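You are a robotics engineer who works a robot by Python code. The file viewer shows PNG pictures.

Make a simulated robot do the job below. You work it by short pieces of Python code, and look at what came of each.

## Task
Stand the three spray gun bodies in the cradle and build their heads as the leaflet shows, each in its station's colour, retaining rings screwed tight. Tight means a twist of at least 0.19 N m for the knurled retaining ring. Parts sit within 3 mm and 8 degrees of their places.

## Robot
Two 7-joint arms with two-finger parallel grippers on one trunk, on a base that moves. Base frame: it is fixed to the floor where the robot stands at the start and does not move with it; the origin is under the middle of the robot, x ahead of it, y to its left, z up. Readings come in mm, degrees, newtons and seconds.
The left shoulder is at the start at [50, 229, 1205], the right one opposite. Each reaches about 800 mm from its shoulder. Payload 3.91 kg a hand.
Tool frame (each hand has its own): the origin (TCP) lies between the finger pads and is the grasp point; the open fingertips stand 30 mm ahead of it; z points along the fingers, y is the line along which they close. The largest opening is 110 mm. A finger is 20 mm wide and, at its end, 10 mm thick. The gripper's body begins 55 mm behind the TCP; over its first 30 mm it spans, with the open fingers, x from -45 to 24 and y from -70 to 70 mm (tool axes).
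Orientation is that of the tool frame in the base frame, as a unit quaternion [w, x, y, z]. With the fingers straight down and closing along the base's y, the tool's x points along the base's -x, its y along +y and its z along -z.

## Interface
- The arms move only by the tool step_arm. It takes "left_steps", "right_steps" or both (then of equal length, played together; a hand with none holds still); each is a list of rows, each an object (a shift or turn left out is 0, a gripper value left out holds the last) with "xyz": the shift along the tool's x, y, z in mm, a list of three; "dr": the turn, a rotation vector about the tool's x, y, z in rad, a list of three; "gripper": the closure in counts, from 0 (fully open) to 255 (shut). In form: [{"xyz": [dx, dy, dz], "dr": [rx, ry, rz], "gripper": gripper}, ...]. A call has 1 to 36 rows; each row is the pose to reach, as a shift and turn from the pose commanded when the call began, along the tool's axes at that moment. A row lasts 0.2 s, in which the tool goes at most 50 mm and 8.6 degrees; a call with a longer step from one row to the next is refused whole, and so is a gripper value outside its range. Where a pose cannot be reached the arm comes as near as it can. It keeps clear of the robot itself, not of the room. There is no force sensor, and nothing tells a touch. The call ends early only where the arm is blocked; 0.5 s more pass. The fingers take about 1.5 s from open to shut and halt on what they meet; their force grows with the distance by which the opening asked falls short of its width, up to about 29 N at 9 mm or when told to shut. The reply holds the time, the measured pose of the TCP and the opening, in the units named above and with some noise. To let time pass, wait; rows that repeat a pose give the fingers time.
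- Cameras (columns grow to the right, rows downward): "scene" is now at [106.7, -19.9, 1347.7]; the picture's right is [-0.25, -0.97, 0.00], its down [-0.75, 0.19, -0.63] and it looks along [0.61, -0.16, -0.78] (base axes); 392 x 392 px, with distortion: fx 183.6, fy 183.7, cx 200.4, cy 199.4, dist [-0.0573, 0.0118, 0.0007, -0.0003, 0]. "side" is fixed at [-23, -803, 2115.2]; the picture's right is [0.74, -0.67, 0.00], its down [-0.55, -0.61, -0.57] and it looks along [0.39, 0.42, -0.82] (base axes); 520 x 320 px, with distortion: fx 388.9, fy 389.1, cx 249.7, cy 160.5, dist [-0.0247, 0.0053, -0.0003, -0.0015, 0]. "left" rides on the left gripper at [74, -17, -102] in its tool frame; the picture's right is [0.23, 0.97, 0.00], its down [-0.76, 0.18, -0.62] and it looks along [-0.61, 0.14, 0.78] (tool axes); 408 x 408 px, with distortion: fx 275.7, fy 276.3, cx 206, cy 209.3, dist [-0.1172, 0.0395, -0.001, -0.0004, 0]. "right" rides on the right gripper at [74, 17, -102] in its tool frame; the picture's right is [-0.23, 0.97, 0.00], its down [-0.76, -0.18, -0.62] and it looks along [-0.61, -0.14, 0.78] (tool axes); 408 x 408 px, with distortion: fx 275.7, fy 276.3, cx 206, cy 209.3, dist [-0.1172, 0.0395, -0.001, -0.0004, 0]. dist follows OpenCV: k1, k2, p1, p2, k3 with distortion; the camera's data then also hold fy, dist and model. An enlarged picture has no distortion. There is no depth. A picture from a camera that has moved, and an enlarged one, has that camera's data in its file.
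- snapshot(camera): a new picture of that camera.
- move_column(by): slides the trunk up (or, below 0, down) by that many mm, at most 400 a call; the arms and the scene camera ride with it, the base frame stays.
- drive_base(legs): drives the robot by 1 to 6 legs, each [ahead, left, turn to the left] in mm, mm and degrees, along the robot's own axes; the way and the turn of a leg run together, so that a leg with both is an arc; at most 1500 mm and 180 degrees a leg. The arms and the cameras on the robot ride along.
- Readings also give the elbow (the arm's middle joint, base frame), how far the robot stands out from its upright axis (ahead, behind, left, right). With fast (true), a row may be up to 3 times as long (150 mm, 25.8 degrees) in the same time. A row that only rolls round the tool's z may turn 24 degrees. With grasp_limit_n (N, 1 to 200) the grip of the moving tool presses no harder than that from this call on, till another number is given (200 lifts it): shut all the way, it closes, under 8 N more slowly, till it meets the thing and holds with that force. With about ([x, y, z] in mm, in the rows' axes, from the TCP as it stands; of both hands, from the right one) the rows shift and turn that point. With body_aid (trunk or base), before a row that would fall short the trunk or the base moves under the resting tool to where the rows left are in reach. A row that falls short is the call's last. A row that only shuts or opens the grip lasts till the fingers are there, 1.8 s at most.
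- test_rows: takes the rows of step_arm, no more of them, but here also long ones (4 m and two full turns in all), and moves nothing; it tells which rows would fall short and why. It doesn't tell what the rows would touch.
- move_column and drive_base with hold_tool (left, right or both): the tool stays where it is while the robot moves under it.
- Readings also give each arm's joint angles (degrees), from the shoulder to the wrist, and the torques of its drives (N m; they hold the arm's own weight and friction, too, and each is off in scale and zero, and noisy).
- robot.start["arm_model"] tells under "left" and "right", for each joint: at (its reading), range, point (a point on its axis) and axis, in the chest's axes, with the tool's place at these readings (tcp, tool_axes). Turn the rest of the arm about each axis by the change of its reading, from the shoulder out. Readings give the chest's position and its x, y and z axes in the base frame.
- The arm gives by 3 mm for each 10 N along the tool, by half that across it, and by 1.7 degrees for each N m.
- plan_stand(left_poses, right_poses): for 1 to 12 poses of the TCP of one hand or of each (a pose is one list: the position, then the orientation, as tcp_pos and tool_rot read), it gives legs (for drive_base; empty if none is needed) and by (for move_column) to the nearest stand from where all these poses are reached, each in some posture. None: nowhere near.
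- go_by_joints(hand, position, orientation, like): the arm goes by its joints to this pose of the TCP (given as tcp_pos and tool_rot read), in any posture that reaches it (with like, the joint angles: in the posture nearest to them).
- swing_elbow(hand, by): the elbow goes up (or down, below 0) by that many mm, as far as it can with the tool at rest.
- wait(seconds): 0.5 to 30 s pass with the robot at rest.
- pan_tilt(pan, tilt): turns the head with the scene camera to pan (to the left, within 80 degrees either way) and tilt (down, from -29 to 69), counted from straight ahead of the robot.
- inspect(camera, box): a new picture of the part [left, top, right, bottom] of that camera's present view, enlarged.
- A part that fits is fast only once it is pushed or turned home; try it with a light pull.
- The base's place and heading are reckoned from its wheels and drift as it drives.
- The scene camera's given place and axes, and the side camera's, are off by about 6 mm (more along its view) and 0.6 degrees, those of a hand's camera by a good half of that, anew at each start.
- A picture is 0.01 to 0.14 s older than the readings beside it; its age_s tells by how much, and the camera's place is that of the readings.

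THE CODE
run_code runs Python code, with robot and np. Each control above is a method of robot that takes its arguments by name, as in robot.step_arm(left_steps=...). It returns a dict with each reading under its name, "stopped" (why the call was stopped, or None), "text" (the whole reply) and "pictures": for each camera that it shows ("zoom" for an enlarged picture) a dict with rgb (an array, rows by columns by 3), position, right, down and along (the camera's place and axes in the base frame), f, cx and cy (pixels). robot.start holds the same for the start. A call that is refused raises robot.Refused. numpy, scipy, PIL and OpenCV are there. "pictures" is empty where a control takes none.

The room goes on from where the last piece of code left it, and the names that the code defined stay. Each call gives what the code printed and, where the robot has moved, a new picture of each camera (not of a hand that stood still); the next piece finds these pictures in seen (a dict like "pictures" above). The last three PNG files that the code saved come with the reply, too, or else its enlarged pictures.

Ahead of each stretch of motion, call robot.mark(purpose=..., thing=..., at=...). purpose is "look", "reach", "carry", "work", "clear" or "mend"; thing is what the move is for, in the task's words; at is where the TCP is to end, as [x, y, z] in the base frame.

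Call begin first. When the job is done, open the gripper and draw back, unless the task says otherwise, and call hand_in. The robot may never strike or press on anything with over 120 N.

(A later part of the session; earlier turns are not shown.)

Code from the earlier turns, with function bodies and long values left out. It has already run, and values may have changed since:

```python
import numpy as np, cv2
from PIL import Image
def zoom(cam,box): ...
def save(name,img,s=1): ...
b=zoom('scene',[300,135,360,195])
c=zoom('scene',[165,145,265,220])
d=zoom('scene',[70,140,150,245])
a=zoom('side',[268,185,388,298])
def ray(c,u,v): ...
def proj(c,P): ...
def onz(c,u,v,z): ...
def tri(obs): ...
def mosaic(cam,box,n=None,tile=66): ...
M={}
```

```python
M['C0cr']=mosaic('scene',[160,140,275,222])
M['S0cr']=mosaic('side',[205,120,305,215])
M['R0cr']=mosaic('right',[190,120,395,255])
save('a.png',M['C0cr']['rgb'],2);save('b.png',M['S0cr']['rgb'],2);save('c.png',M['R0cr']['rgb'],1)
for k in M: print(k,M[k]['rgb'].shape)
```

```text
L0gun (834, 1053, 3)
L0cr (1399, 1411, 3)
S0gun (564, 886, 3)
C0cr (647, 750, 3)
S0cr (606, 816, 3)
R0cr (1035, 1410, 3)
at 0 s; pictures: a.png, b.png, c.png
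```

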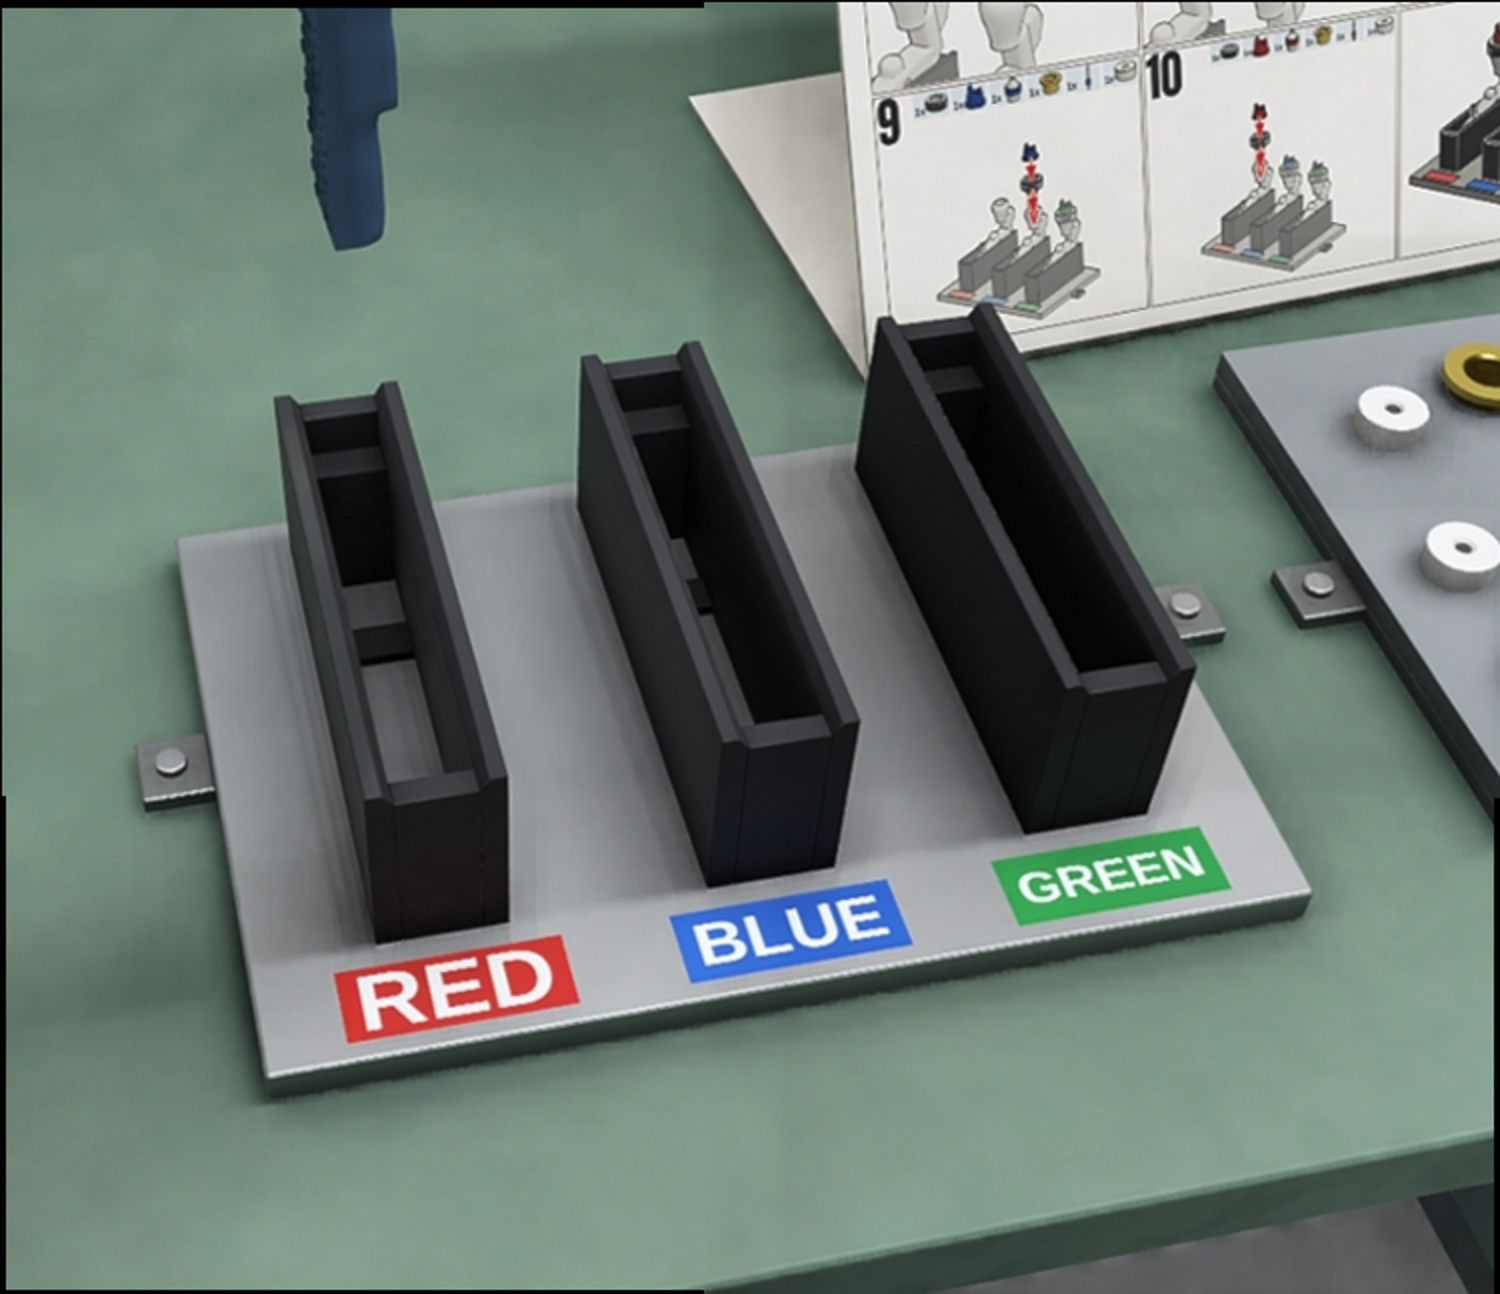

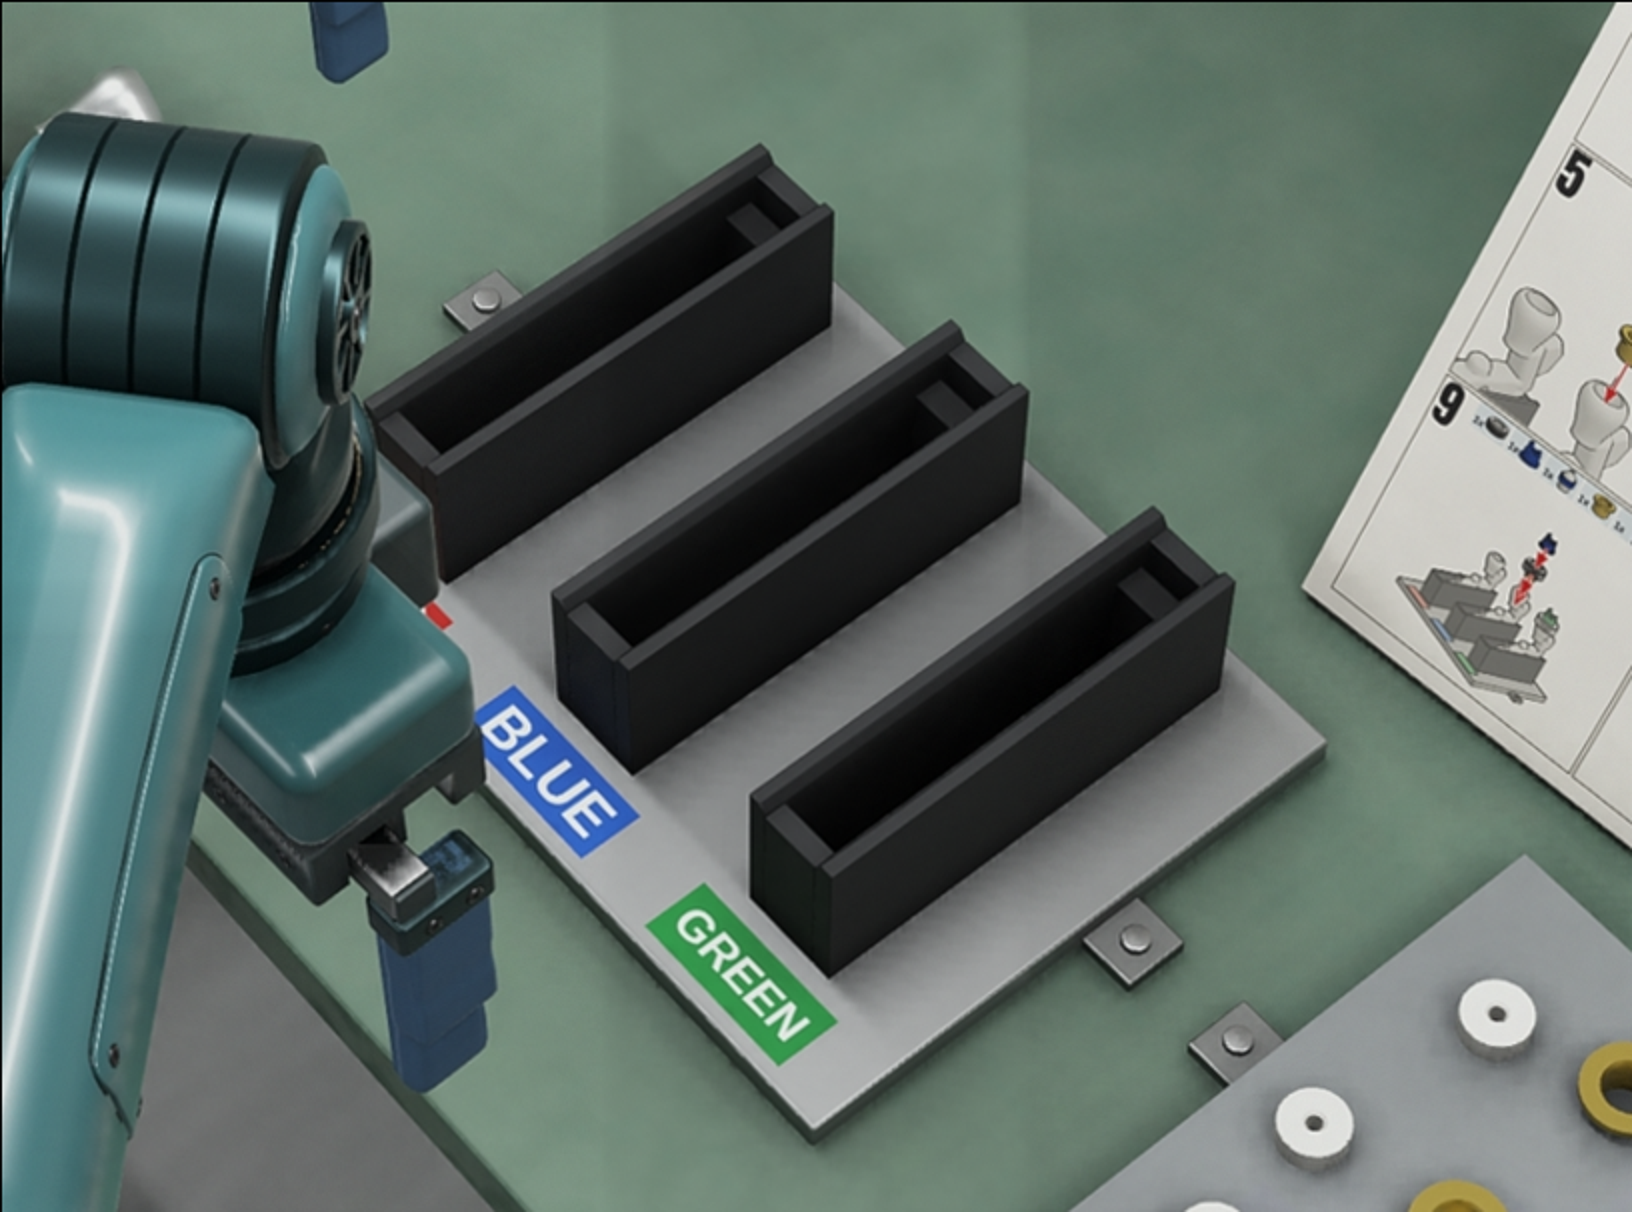

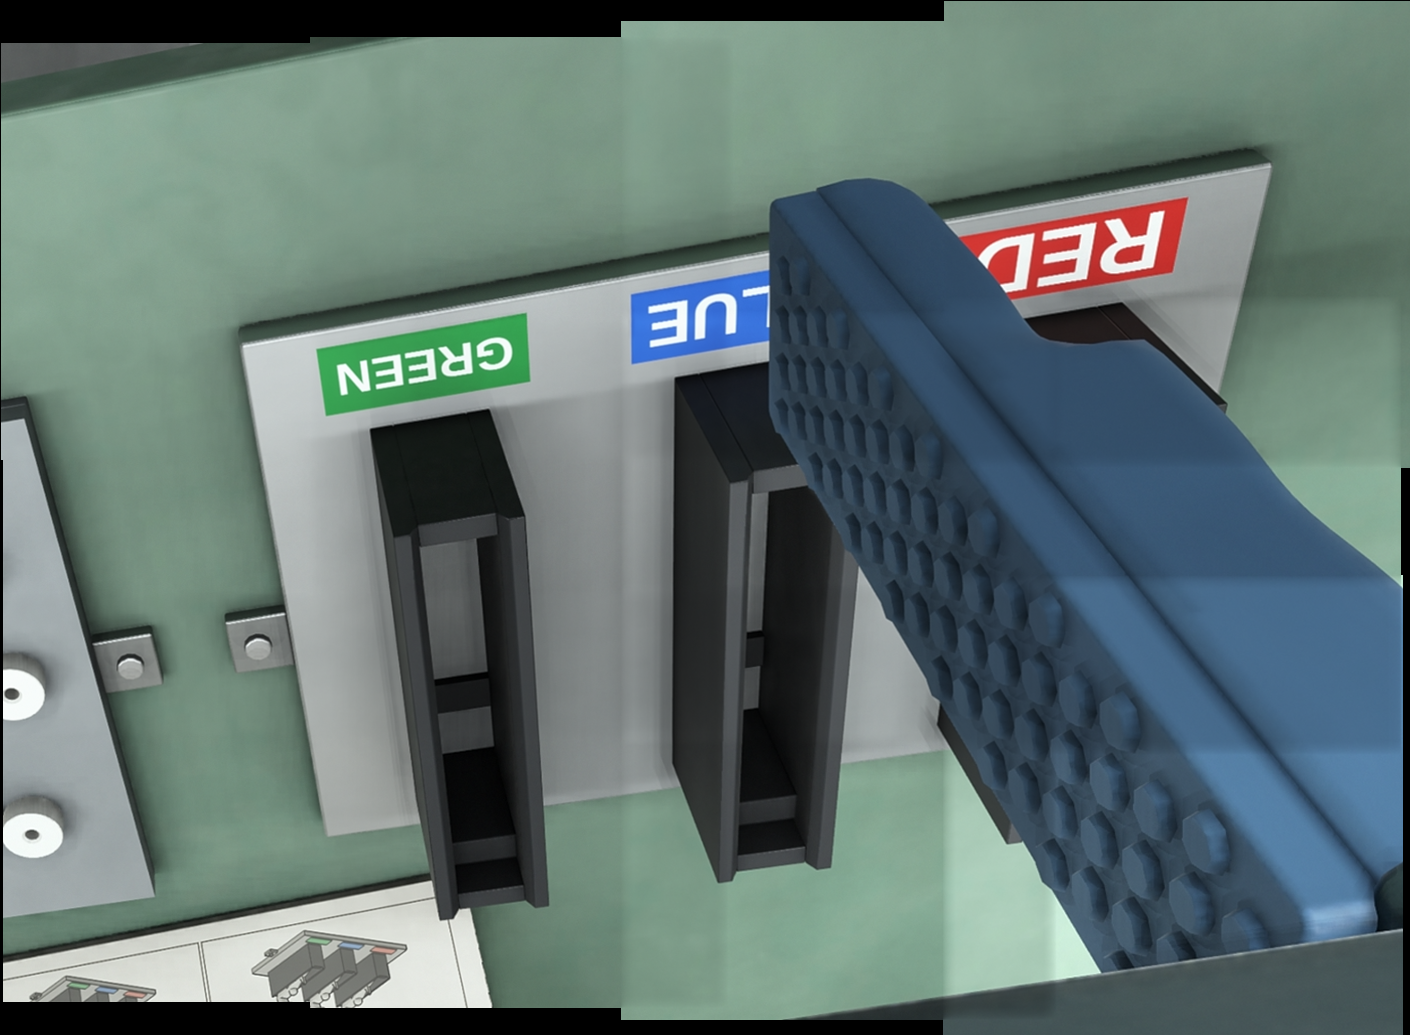

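```python
from scipy.spatial.transform import Rotation as Rot
from scipy.optimize import least_squares
np.set_printoptions(precision=2,suppress=True,linewidth=160)
OBS=[]  # (view key, point name, u, v)
def add(key,s,d):
    for n,(u,v) in d.items(): OBS.append((key,n,(u+.5)/s-.5,(v+.5)/s-.5))
add('C0cr',2,dict(Rnl=(347,1043),Rnr=(579,1002),Rfr=(562,936),Rfl=(335,973),Bnl=(690,982),Bnr=(912,943),Bfr=(888,880),Bfl=(670,916),Gnl=(1019,924),Gnr=(1230,887),Gfr=(1200,827),Gfl=(992,861),
 Pnl=(267,1076),Pnr=(1311,892),Pfl=(178,541),rtnl=(365,799),rtnr=(507,776),rtfl=(275,398),rtfr=(397,381),btnl=(722,742),btnr=(859,720),btfl=(582,357),btfr=(698,341),gtnl=(1064,688),gtnr=(1196,667),gtfl=(878,319),gtfr=(991,303),
 rbnl=(377,943),rbnr=(509,921),bbnl=(708,887),bbnr=(835,866),gbnl=(1027,833),gbnr=(1148,813),scl=(171,761),scr=(1185,603),sct=(1319,583),seal3=(1394,408),seal2=(1464,547)))
add('S0cr',2,dict(Bfl=(514,686),Bfr=(640,817),Bnr=(582,857),Gfl=(704,883),Gfr=(837,1022),Gnr=(779,1065),Gnl=(646,925),Pnr=(814,1128),Pfr=(1326,741),rtfl=(762,144),rtfr=(834,210),rtnr=(438,473),rtnl=(366,402),btfl=(952,320),btfr=(1029,391),btnr=(632,669),btnl=(553,593),gtfl=(1155,506),gtfr=(1235,581),gtnr=(833,877),gtnl=(751,796),bbnr=(633,774),gbnr=(830,977),gbnl=(751,896),bbnl=(558,697),scl=(486,299),scr=(1135,937),sct=(1238,1040),seal3=(1497,1014),seal2=(1314,1123)))
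add('R0cr',1,dict(Gnr=(317,349),Gnl=(526,313),Gfl=(530,381),Gfr=(326,415),Bnr=(631,294),Bfr=(632,363),Rnl=(1187,198),Rfl=(1173,271),Pnl=(1271,165),Pnr=(242,345),Pfr=(327,835),gtnr=(395,537),gtnl=(525,517),gtfr=(440,919),gtfl=(549,906),btnr=(729,484),btfr=(719,882),btfl=(831,868),gbnr=(371,429),gbnl=(489,409),bbnr=(675,378),scr=(258,647),sct=(130,667),seal2=(12,694),seal3=(32,834)))
add('L0cr',1,dict(Rnr=(819,149),Rnl=(1179,263),Rfl=(1156,409),Rfr=(810,305),Bnl=(632,89),Bfl=(632,251),Bfr=(248,135),Gfl=(50,76),Pnl=(1309,268),Pfl=(1109,1221),rtnr=(793,433),rtnl=(1031,500),rtfr=(751,1260),rtfl=(927,1296),btnr=(135,243),btnl=(405,319),rbnr=(880,372),rbnl=(1079,432),bbnr=(335,210),bbnl=(556,277),scl=(1234,893)))
CAL={k:np.zeros(6) for k in ['scene','side','left','right']}
def corr(c,p=None):
    if p is None: p=CAL[c['cam']]
    R=np.stack([c['right'],c['down'],c['along']],1)
    U,_,Vt=np.linalg.svd(R);R=U@Vt
    d=dict(c); d['position']=c['position']+R@p[:3]
    R2=R@Rot.from_rotvec(np.radians(p[3:])).as_matrix()
    d['right'],d['down'],d['along']=R2.T
    return d
def BA(verbose=True):
    names=sorted({o[1] for o in OBS if sum(q[1]==o[1] for q in OBS)>1})
    P0=np.array([tri([(corr(M[k]),u,v) for k,n,u,v in OBS if n==nm])[0] for nm in names])
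    cams=list(CAL)
    keys=sorted({o[0] for o in OBS})
    idx={n:i for i,n in enumerate(names)}
    G={k:([idx[o[1]] for o in OBS if o[0]==k and o[1] in idx],np.array([o[2:] for o in OBS if o[0]==k and o[1] in idx])) for k in keys}
    flat=[idx[n] for n in names if n[0] in 'RGB' and len(n)==3]
    def res(x):
        P=x[24:].reshape(-1,3);r=[]
        for k in keys:
            c=corr(M[k],x[6*cams.index(M[k]['cam']):][:6])
            r.append((proj(c,P[G[k][0]])-G[k][1]).ravel()/1.0)
        for i,cn in enumerate(cams):
            s=(3.3,.33) if cn in('left','right') else (6,.6)
            r.append(x[6*i:6*i+3]/s[0]*1.5);r.append(x[6*i+3:6*i+6]/s[1]*1.5)
        r.append((P[flat,2]-P[flat,2].mean())/0.1)
        return np.concatenate(r)
    s=least_squares(res,np.r_[np.concatenate([CAL[c] for c in cams]),P0.ravel()],loss='soft_l1')
    for i,cn in enumerate(cams): CAL[cn]=s.x[6*i:6*i+6]
    P=dict(zip(names,s.x[24:].reshape(-1,3)))
    if verbose:
        print(CAL,'rms',np.sqrt(np.mean(s.fun**2)))
    return P
PT=BA()
for n in PT: print(n,PT[n])
for i in range(4):
    r=robot.snapshot(camera='left'); print(r.get('left_tcp_pos'),r.get('left_tool_rot'),r['pictures']['left']['position'],r['pictures']['left']['along'].tolist(),r['text'])
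```

```text
{'scene': array([ 3.91, -0.28, -6.92,  0.07,  0.3 , -0.2 ]), 'side': array([-1.84,  0.  , -0.84, -0.1 , -0.04, -0.25]), 'left': array([-0.  ,  0.39, -0.4 ,  0.04, -0.01,  0.19]), 'right': array([ 0.72, -0.17,  4.06,  0.05,  0.19,  0.04])} rms 0.3678050265104384
Bfl [ 459.64 -155.42  870.18]
Bfr [ 457.22 -218.87  870.18]
Bnl [ 436.04 -154.43  870.18]
Bnr [ 433.78 -217.83  870.18]
Gfl [ 456.22 -249.96  870.19]
Gfr [ 453.63 -313.35  870.18]
Gnl [ 432.8  -249.04  870.18]
Gnr [ 430.46 -312.27  870.17]
Pfl [645.93 -45.43 870.31]
Pfr [ 635.79 -342.43  870.63]
Pnl [435.3  -37.52 868.64]
Pnr [ 424.6  -334.46  868.58]
Rfl [463.08 -60.83 870.18]
Rfr [ 460.84 -124.38  870.17]
Rnl [439.6  -60.25 870.18]
Rnr [ 437.27 -123.35  870.18]
bbnl [ 466.58 -168.57  870.96]
bbnr [ 465.17 -205.93  870.44]
btfl [ 629.18 -174.73  931.9 ]
btfr [ 627.94 -211.59  931.59]
btnl [ 466.56 -168.75  930.6 ]
btnr [ 465.43 -206.17  930.79]
gbnl [ 462.84 -263.37  871.08]
gbnr [ 461.68 -300.42  870.84]
gtfl [ 626.17 -269.22  931.65]
gtfr [ 624.09 -306.38  931.9 ]
gtnl [ 463.57 -263.08  930.49]
gtnr [ 461.93 -300.23  930.74]
rbnl [470.11 -74.41 870.55]
rbnr [ 468.58 -111.43  870.62]
rtfl [632.87 -80.1  931.  ]
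rtfr [ 630.63 -117.29  932.31]
rtnl [470.1  -74.24 930.49]
rtnr [ 468.8  -111.33  931.17]
scl [553.79 -29.71 867.86]
scr [ 542.79 -351.48  866.83]
sct [ 541.26 -397.48  866.57]
seal2 [ 530.88 -437.13  882.69]
seal3 [ 597.69 -448.49  883.03]
None None [ 403.2  -35.9 1223.9] [0.6078, 0.141, -0.7815] taken
None None [ 403.2  -35.9 1223.9] [0.6078, 0.141, -0.7815] taken
None None [ 403.2  -35.9 1223.9] [0.6078, 0.141, -0.7815] taken
None None [ 403.2  -35.9 1223.9] [0.6078, 0.141, -0.7815] taken
at 0 s; pictures: none, as the robot has not moved
```

```python
def px(key,s,u,v): return (corr(M[key]),(u+.5)/s-.5,(v+.5)/s-.5)
yaw=np.arctan2(*(np.mean([PT[c+'tf'+s]-PT[c+'tn'+s] for c in 'rbg' for s in 'lr'],0)[[1,0]]))
yaw2=np.arctan2(*((PT['Rnl']+PT['Rfl']-PT['Gnr']-PT['Gfr'])[[1,0]]))-np.pi/2
print(np.degrees([yaw,yaw2]))
RC=Rot.from_euler('z',(yaw+yaw2)/2).as_matrix()
OC=(PT['rtnl']+PT['rtnr']+PT['rbnl']+PT['rbnr'])/4; OC[2]=870.2
def tc(P): return RC.T@(P-OC)
for n in PT:
    if n[0] in 'rbg': print(n,tc(PT[n]))
pairs={'nw outer R':((846,444),(478,792)),'nw outer L':((989,483),(395,806)),'nw inner R':((845,492),(473,771)),'nw inner L':((984,529),(386,784)),
'fw in R':((793,1228),(378,410)),'fw in L':((898,1249),(303,420)),'fw out R':((791,1257),(377,395)),'fw out L':((897,1278),(300,404)),
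's2 near R':((812,1150),(386,468)),'s2 far R':((809,1180),(383,447)),'s1 near R':((864,970),(408,622)),'s1 far R':((859,1050),(397,581)),'s1 bot':((870,912),(414,657))}
for n,(a,b) in pairs.items():
    P,e=tri([px('L0cr',1,*a),px('C0cr',2,*b)]);print(n,tc(P),np.round(e,2))
M['C0gun']=mosaic('scene',[72,142,150,245])
M['L0gun2']=mosaic('left',[220,185,380,285])
save('a.png',M['C0gun']['rgb'],2);save('b.png',M['L0gun2']['rgb'],1.3)
```

```text
[-2.09 -2.11]
bbnl [ -0.04 -75.77   0.76]
bbnr [  -0.08 -113.16    0.24]
btfl [162.67 -75.97  61.7 ]
btfr [ 162.78 -112.85   61.39]
btnl [ -0.05 -75.95  60.4 ]
btnr [   0.19 -113.39   60.59]
gbnl [  -0.31 -170.64    0.88]
gbnr [  -0.11 -207.72    0.64]
gtfl [ 163.12 -170.51   61.45]
gtfr [ 162.41 -207.72   61.7 ]
gtnl [   0.41 -170.33   60.29]
gtnr [   0.14 -207.51   60.54]
rbnl [ 0.03 18.46  0.35]
rbnr [ -0.14 -18.59   0.42]
rtfl [162.89  18.73  60.8 ]
rtfr [162.02 -18.52  62.11]
rtnl [ 0.02 18.62 60.29]
rtnr [  0.08 -18.49  60.97]
nw outer R [  0.64 -11.22  55.74] [0.33 0.33]
nw outer L [ 0.41 11.02 55.59] [0.14 0.14]
nw inner R [  7.62 -11.05  56.13] [0.07 0.07]
nw inner L [ 6.95 11.74 57.24] [0.28 0.28]
fw in R [153.6  -11.02  58.99] [0.07 0.07]
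fw in L [152.42  11.54  60.04] [0.16 0.16]
fw out R [163.31 -11.92  56.7 ] [0.44 0.44]
fw out L [160.96  11.56  59.18] [0.18 0.18]
s2 near R [140.9  -10.72  47.18] [0.02 0.02]
s2 far R [146.61 -10.6   50.4 ] [0.4 0.4]
s1 near R [119.49 -11.65   3.14] [0.15 0.15]
s1 far R [142.83 -12.06  -1.12] [0.23 0.23]
s1 bot [105.8  -11.37   1.54] [0.24 0.24]
at 0 s; pictures: a.png, b.png
```

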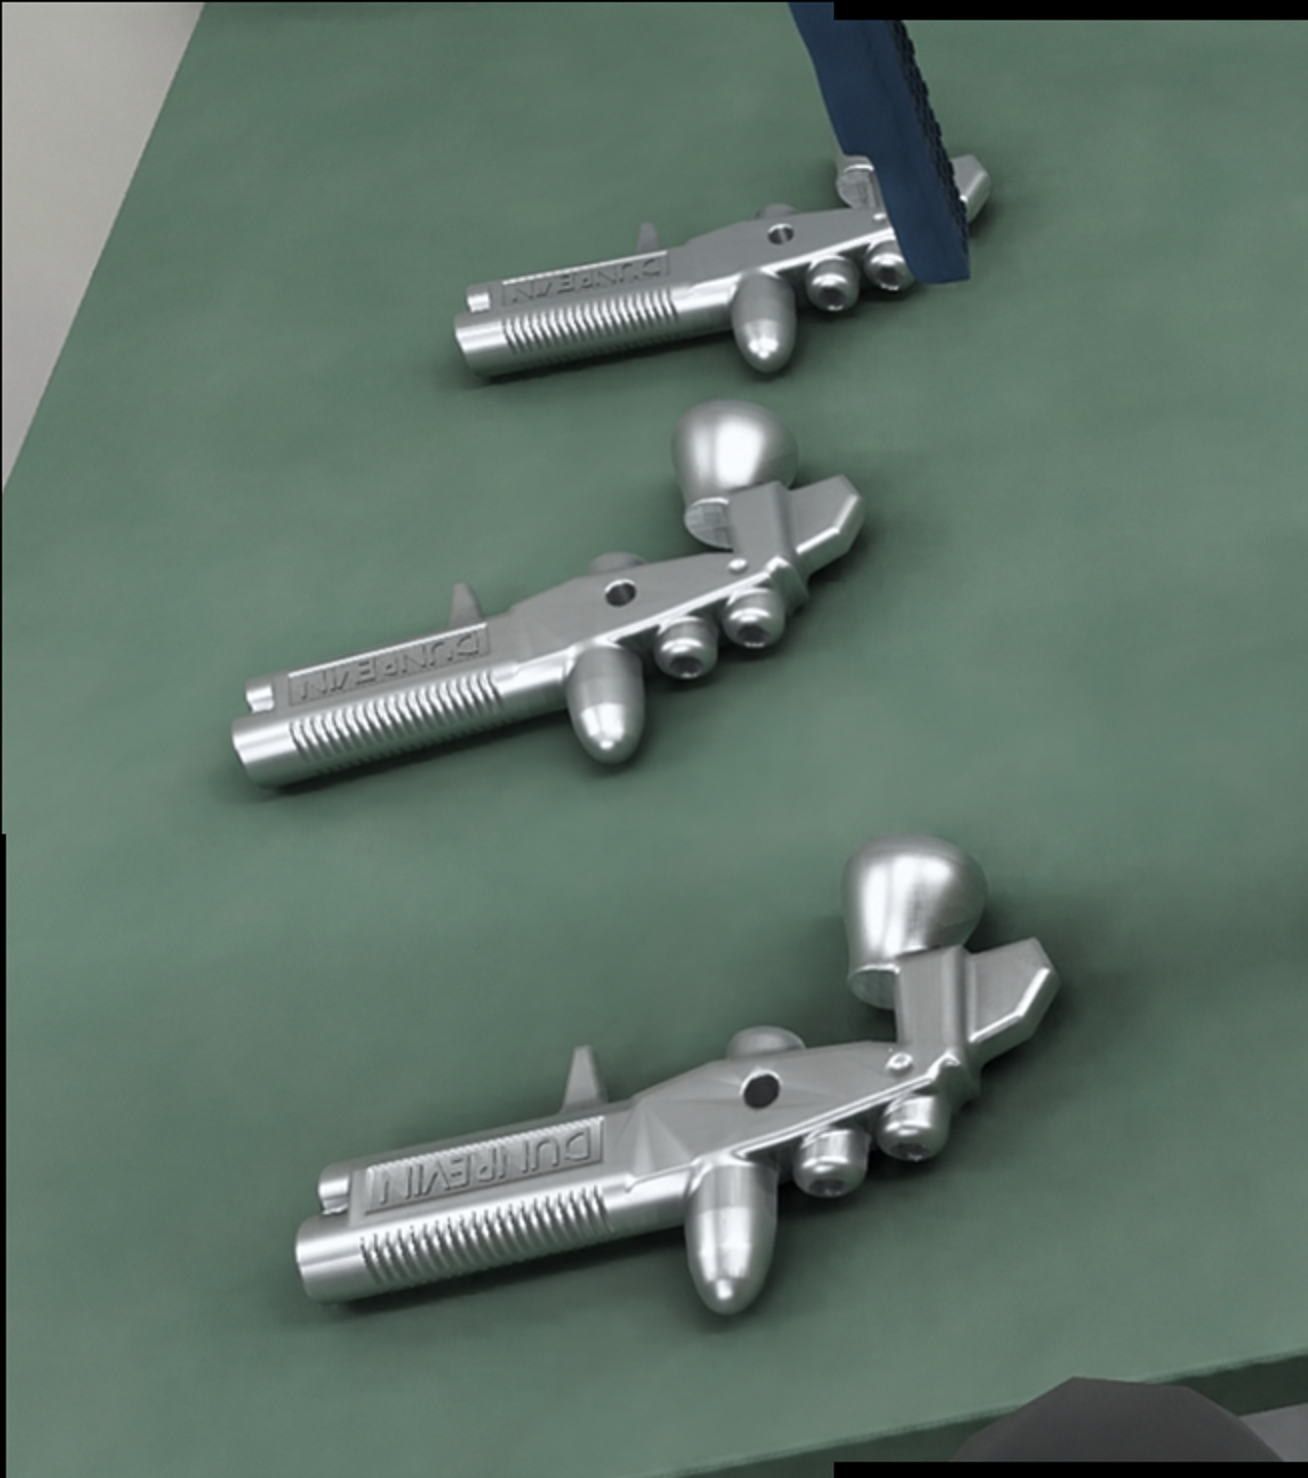

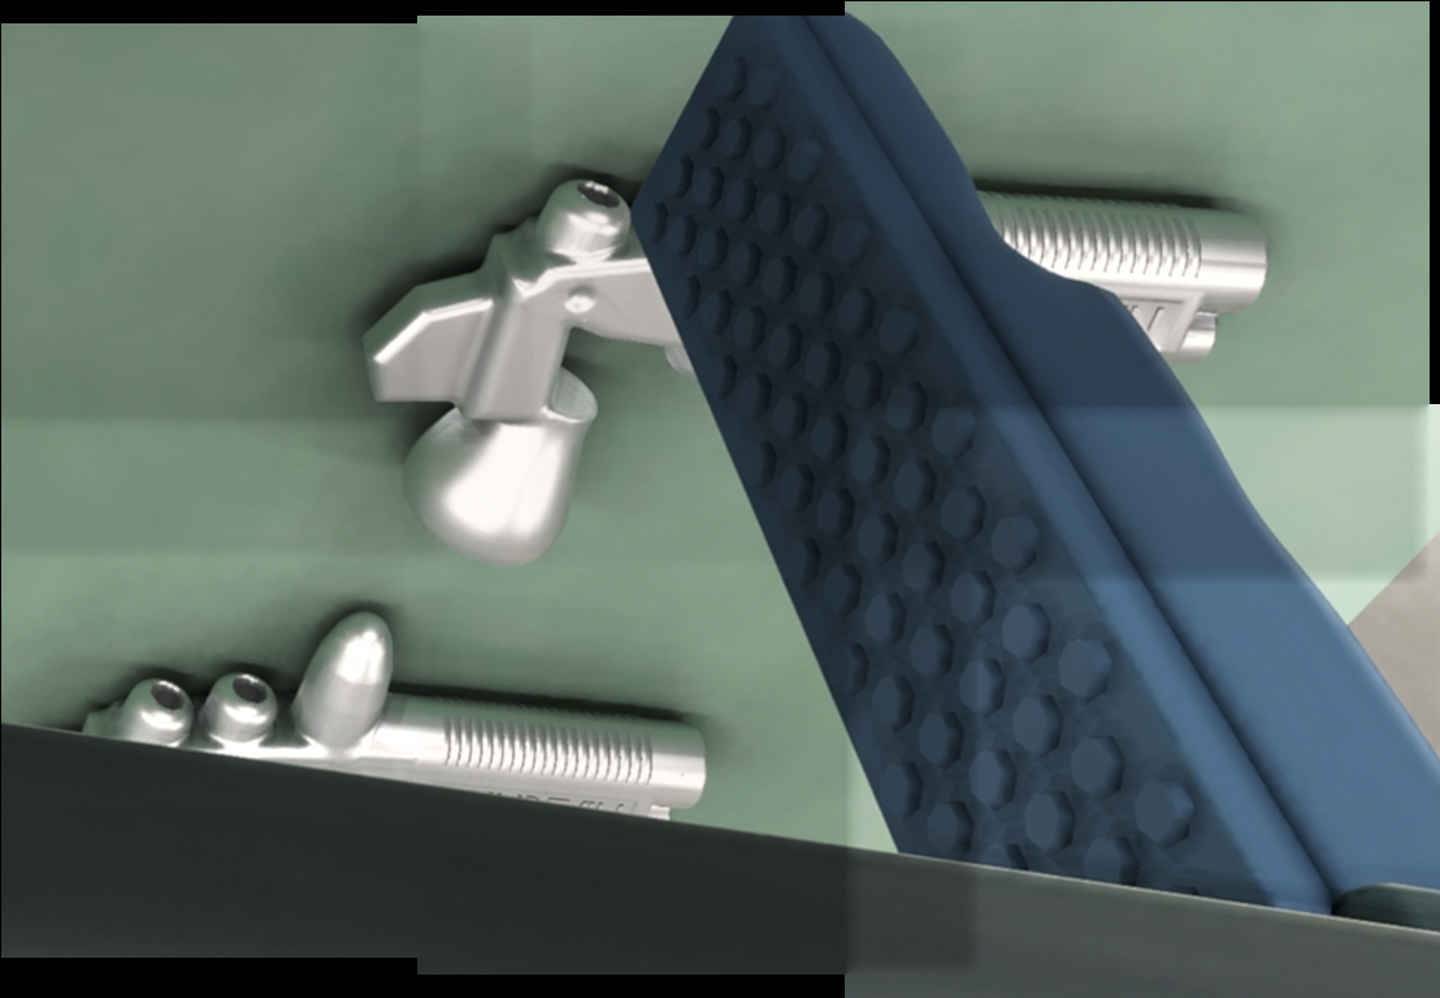

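```python
for n,o in {'g1hole':[('L0gun',1.3,706,550),('C0gun',2,761,1089),('S0gun',1.5,356,635)],'g1dimple':[('L0gun',1.3,504,489),('C0gun',2,900,1061)],
 'g1spike':[('L0gun',1.3,853,793),('C0gun',2,582,1049),('S0gun',1.5,348,556)],
 'g1lab1':[('L0gun',1.3,966,536),('C0gun',2,603,1161)],'g1lab2':[('L0gun',1.3,1280,612),('C0gun',2,364,1214)],
 'g1horn':[('L0gun',1.3,922,180),('C0gun',2,725,1302),('S0gun',1.5,261,697)],
 'g2dimple':[('L0gun2',1.3,580,299),('C0gun',2,738,565)],'g2k1':[('L0gun2',1.3,599,194),('C0gun',2,754,633)],
 'g3hole':[('C0gun',2,780,233),('S0gun',1.5,946,253)],'g3k1':[('L0gun2',1.3,168,695),('C0gun',2,891,277),('S0gun',1.5,972,323)],'g3k2':[('L0gun2',1.3,251,689),('C0gun',2,834,297),('S0gun',1.5,934,308)],'g3dimple':[('C0gun',2,879,216),('S0gun',1.5,993,287)]}.items():
    P,e=tri([px(*q) for q in o]);print(n,P,np.round(e,2))
def ortho(c,O,ex,ey,w,h,s=5,grid=10,lab=True):
    """picture of the plane O+ex*a+ey*b, a in w=(a0,a1) to the right, b in h=(b0,b1) upward"""
    a=np.arange(w[0],w[1],1/s);b=np.arange(h[1],h[0],-1/s)
    A,B=np.meshgrid(a,b)
    P=np.array(O,float)+A[...,None]*np.array(ex,float)+B[...,None]*np.array(ey,float)
    uv=proj(c,P.reshape(-1,3)).reshape(*A.shape,2).astype(np.float32)
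    im=cv2.remap(c['rgb'],uv[...,0],uv[...,1],cv2.INTER_CUBIC)
    if grid:
        o=im.copy()
        for x in np.arange(np.ceil(w[0]/grid)*grid,w[1],grid):
            X=int(round((x-w[0])*s));cv2.line(o,(X,0),(X,o.shape[0]),(255,255,0),1)
        for y in np.arange(np.ceil(h[0]/grid)*grid,h[1],grid):
            Y=int(round((h[1]-y)*s));cv2.line(o,(0,Y),(o.shape[1],Y),(255,255,0),1)
        im=cv2.addWeighted(o,.35,im,.65,0)
        for x in np.arange(np.ceil(w[0]/grid)*grid,w[1],grid):
            cv2.putText(im,'%g'%x,(int((x-w[0])*s)+2,12),0,.4,(255,255,0),1)
        for y in np.arange(np.ceil(h[0]/grid)*grid,h[1],grid):
            cv2.putText(im,'%g'%y,(2,int((h[1]-y)*s)-2),0,.4,(255,255,0),1)
    return im
ims=[ortho(corr(M[k]),[0,0,874],[0,-1,0],[1,0,0],(-240,-40),(370,510),5) for k in ['L0gun','C0gun']]
save('a.png',np.vstack(ims))
```

```text
g1hole [449.31 142.69 882.01] [0.9  0.22 0.89]
g1dimple [448.97 108.69 882.55] [0.35 0.35]
g1spike [478.37 189.97 874.32] [1.11 0.59 1.32]
g1lab1 [439.82 180.76 878.81] [0.12 0.12]
g1lab2 [438.89 235.4  878.02] [0.49 0.49]
g1horn [400.79 154.69 865.97] [0.62 0.5  0.15]
g2dimple [644.21 154.08 881.83] [0.72 0.72]
g2k1 [625.09 152.53 871.19] [0.62 0.62]
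g3hole [810.42 145.3  883.82] [0.18 0.18]
g3k1 [798.04 112.64 867.28] [1.41 0.87 0.56]
g3k2 [790.09 131.85 868.3 ] [1.38 0.7  0.72]
g3dimple [811.47 111.76 884.43] [0.07 0.07]
at 0 s; pictures: a.png
```

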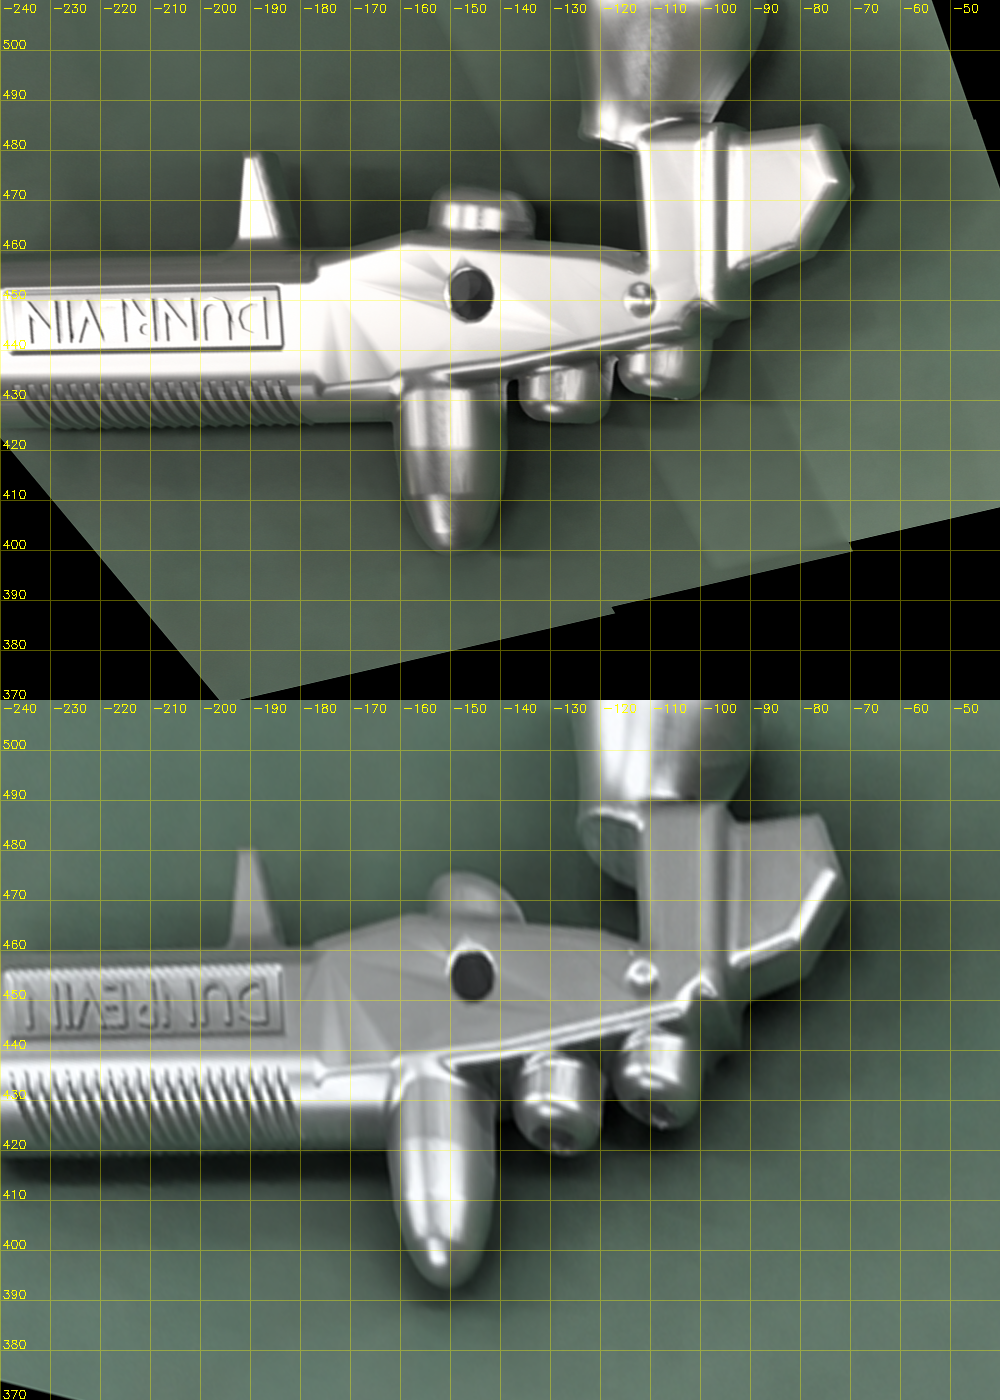

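```python
M['R0leaf']=mosaic('right',[100,245,270,305])
save('a.png',M['R0leaf']['rgb'][::-1,::-1],1.5)
a=zoom('scene',[240,85,270,115]); b=zoom('scene',[270,122,300,152])
save('b.png',np.hstack([a['rgb'],b['rgb']]),2)
ims=[ortho(corr(M[k]),[0,0,874],[0,-1,0],[1,0,0],(-270,-50),(390,540),5) for k in ['L0gun','C0gun']]
save('c.png',np.vstack(ims))
```

```text
at 0 s; pictures: a.png, b.png, c.png
```

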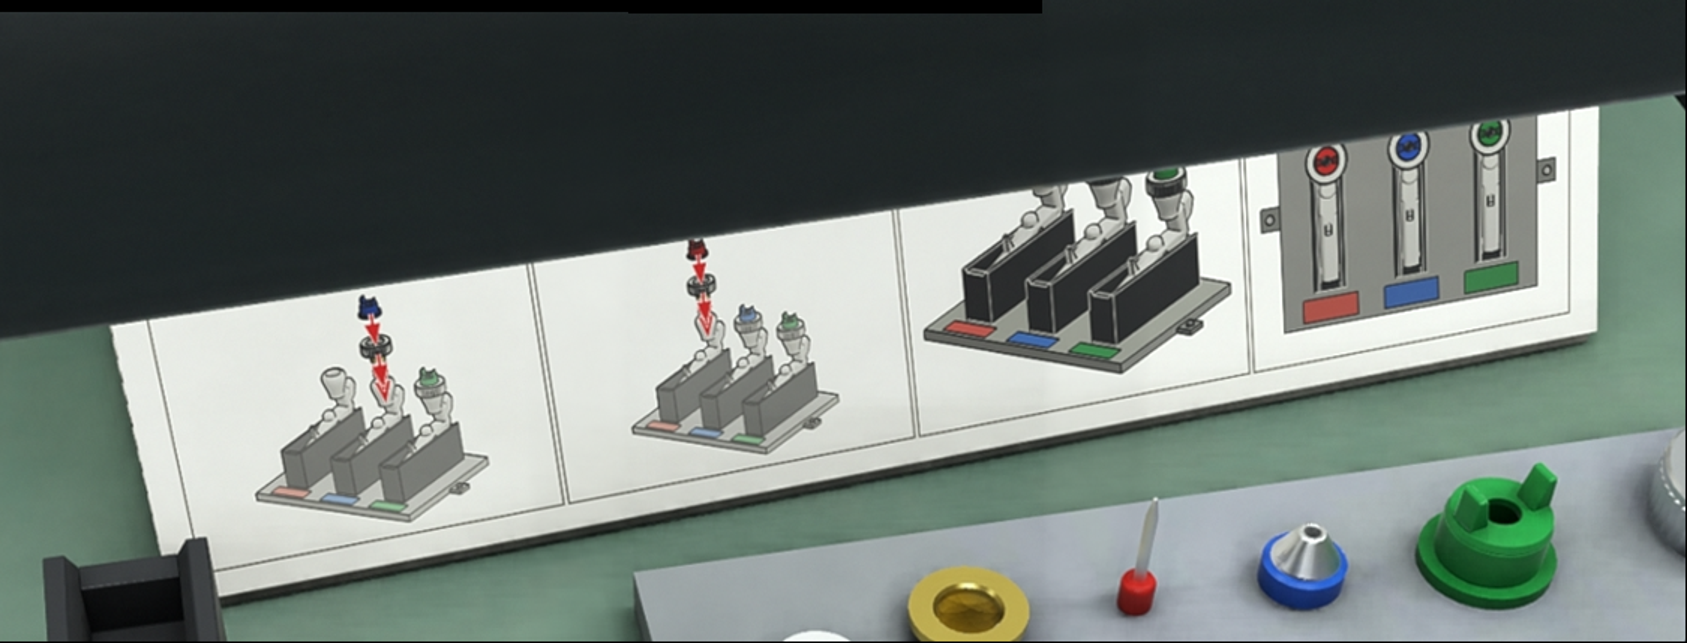

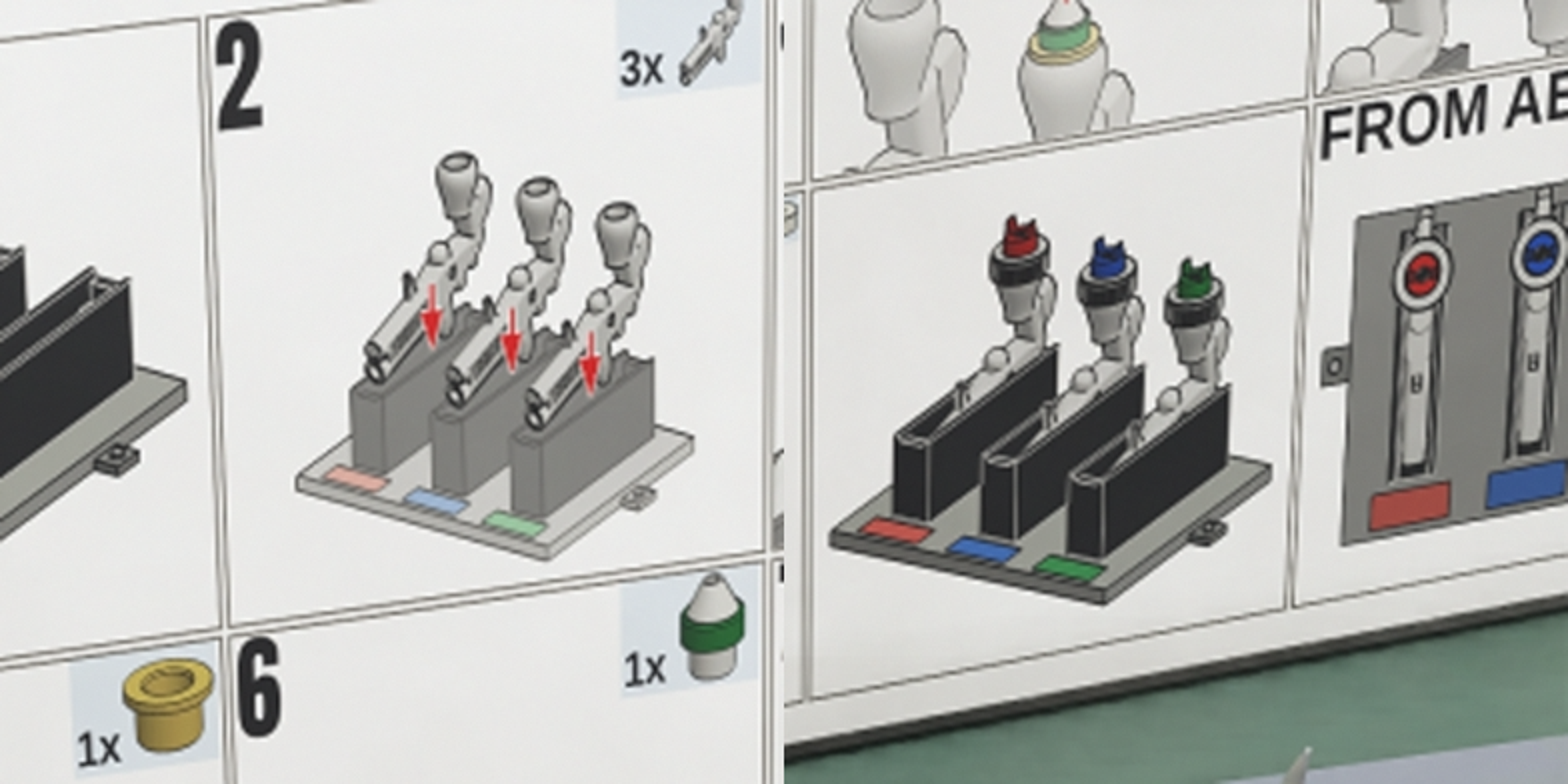

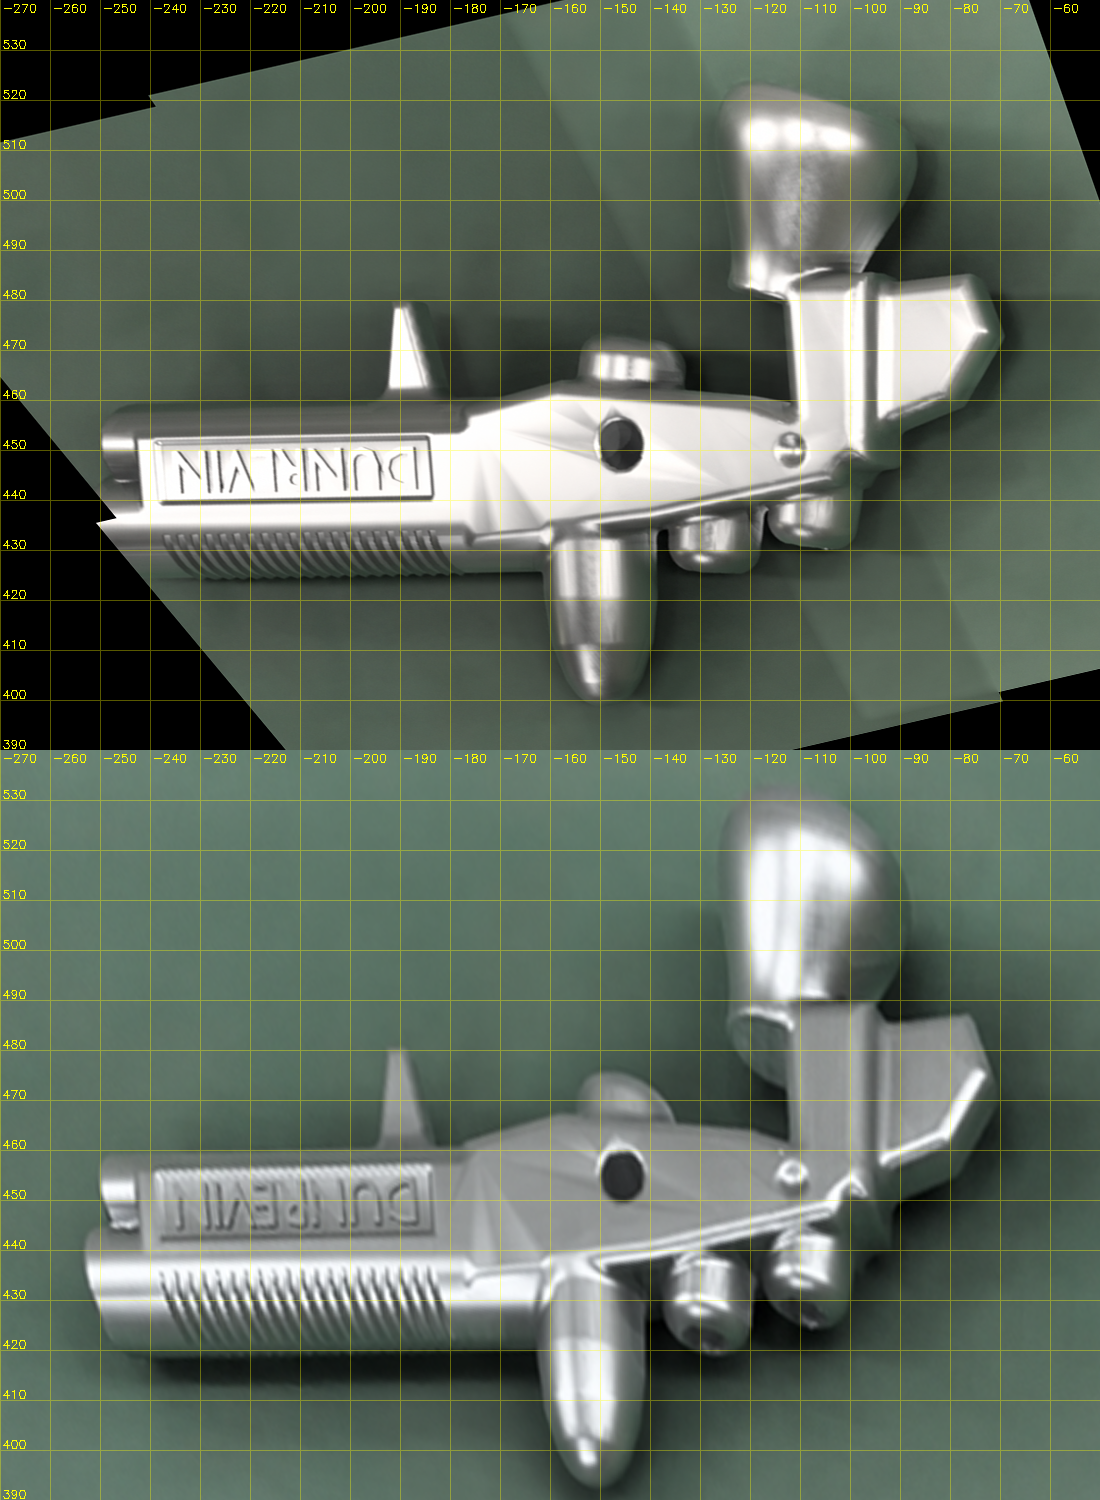

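```python
S=dict(robot.start['pictures']['side']);S['cam']='side';S=corr(S)
C=dict(robot.start['pictures']['scene']);C['cam']='scene';C=corr(C)
for n,uv in dict(nearleft=(23,269),farleft=(80,131),nearright=(382,199),farright=(305,119)).items(): print(n,onz(C,*uv,861))
for n,uv in dict(nearleft=(131,106),farleft=(252,41)).items(): print(n,onz(S,*uv,861))
M['S0rob']=mosaic('side',[0,90,230,320])
save('a.png',M['S0rob']['rgb'],.9)
def quat(R):
    q=Rot.from_matrix(R).as_quat(); return [float(q[3]),float(q[0]),float(q[1]),float(q[2])]
def qmat(q): return Rot.from_quat([q[1],q[2],q[3],q[0]]).as_matrix()
Rdown=np.diag([-1.,1,-1])
def Rz(d): return Rot.from_euler('z',d,degrees=True).as_matrix()
def Ry(d): return Rot.from_euler('y',d,degrees=True).as_matrix()
def Rx(d): return Rot.from_euler('x',d,degrees=True).as_matrix()
for hand in ['left','right']:
  for p in [(510,105,897),(705,145,897),(872,110,897)]:
    for tilt in [0,-20]:
        R=Rz(-12)@Ry(tilt)@Rdown
        try: r=robot.plan_stand(**{hand+'_poses':[list(p)+quat(R)]});print(hand,p,tilt,R[:,2],r['text'])
        except Exception as e: print(hand,p,e)
```

```text
nearleft [371.67 405.08 861.  ]
farleft [1083.82  362.15  861.  ]
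nearright [ 328.7  -774.84  861.  ]
farright [ 915.7 -850.4  861. ]
nearleft [370.65 405.93 861.  ]
farleft [1058.98  379.42  861.  ]
left (510, 105, 897) 0 [ 0.  0. -1.] legs: []
by: 0.0
left (510, 105, 897) -20 [ 0.33 -0.07 -0.94] legs: []
by: 0.0
left (705, 145, 897) 0 [ 0.  0. -1.] legs: [[225.0, 0.0, 0.0]]
by: 0.0
left (705, 145, 897) -20 [ 0.33 -0.07 -0.94] legs: [[150.0, 0.0, 0.0]]
by: 0.0
left (872, 110, 897) 0 [ 0.  0. -1.] legs: [[150.0, 75.0, 0.0], [0.0, 0.0, -60.0]]
by: -100.0
left (872, 110, 897) -20 [ 0.33 -0.07 -0.94] legs: [[150.0, -75.0, 0.0], [0.0, 0.0, -30.0]]
by: -100.0
right (510, 105, 897) 0 [ 0.  0. -1.] legs: [[150.0, 0.0, 0.0]]
by: 0.0
right (510, 105, 897) -20 [ 0.33 -0.07 -0.94] legs: [[75.0, 0.0, 0.0]]
by: 0.0
right (705, 145, 897) 0 [ 0.  0. -1.] legs: [[150.0, 75.0, 0.0], [0.0, 0.0, 30.0]]
by: 0.0
right (705, 145, 897) -20 [ 0.33 -0.07 -0.94] legs: [[225.0, 75.0, 0.0]]
by: -100.0
right (872, 110, 897) 0 [ 0.  0. -1.] legs: [[150.0, 150.0, 0.0], [0.0, 0.0, 60.0]]
by: -100.0
right (872, 110, 897) -20 [ 0.33 -0.07 -0.94] legs: [[150.0, 75.0, 0.0], [0.0, 0.0, 60.0]]
by: 0.0
at 0 s; pictures: scene, side, a.png
```

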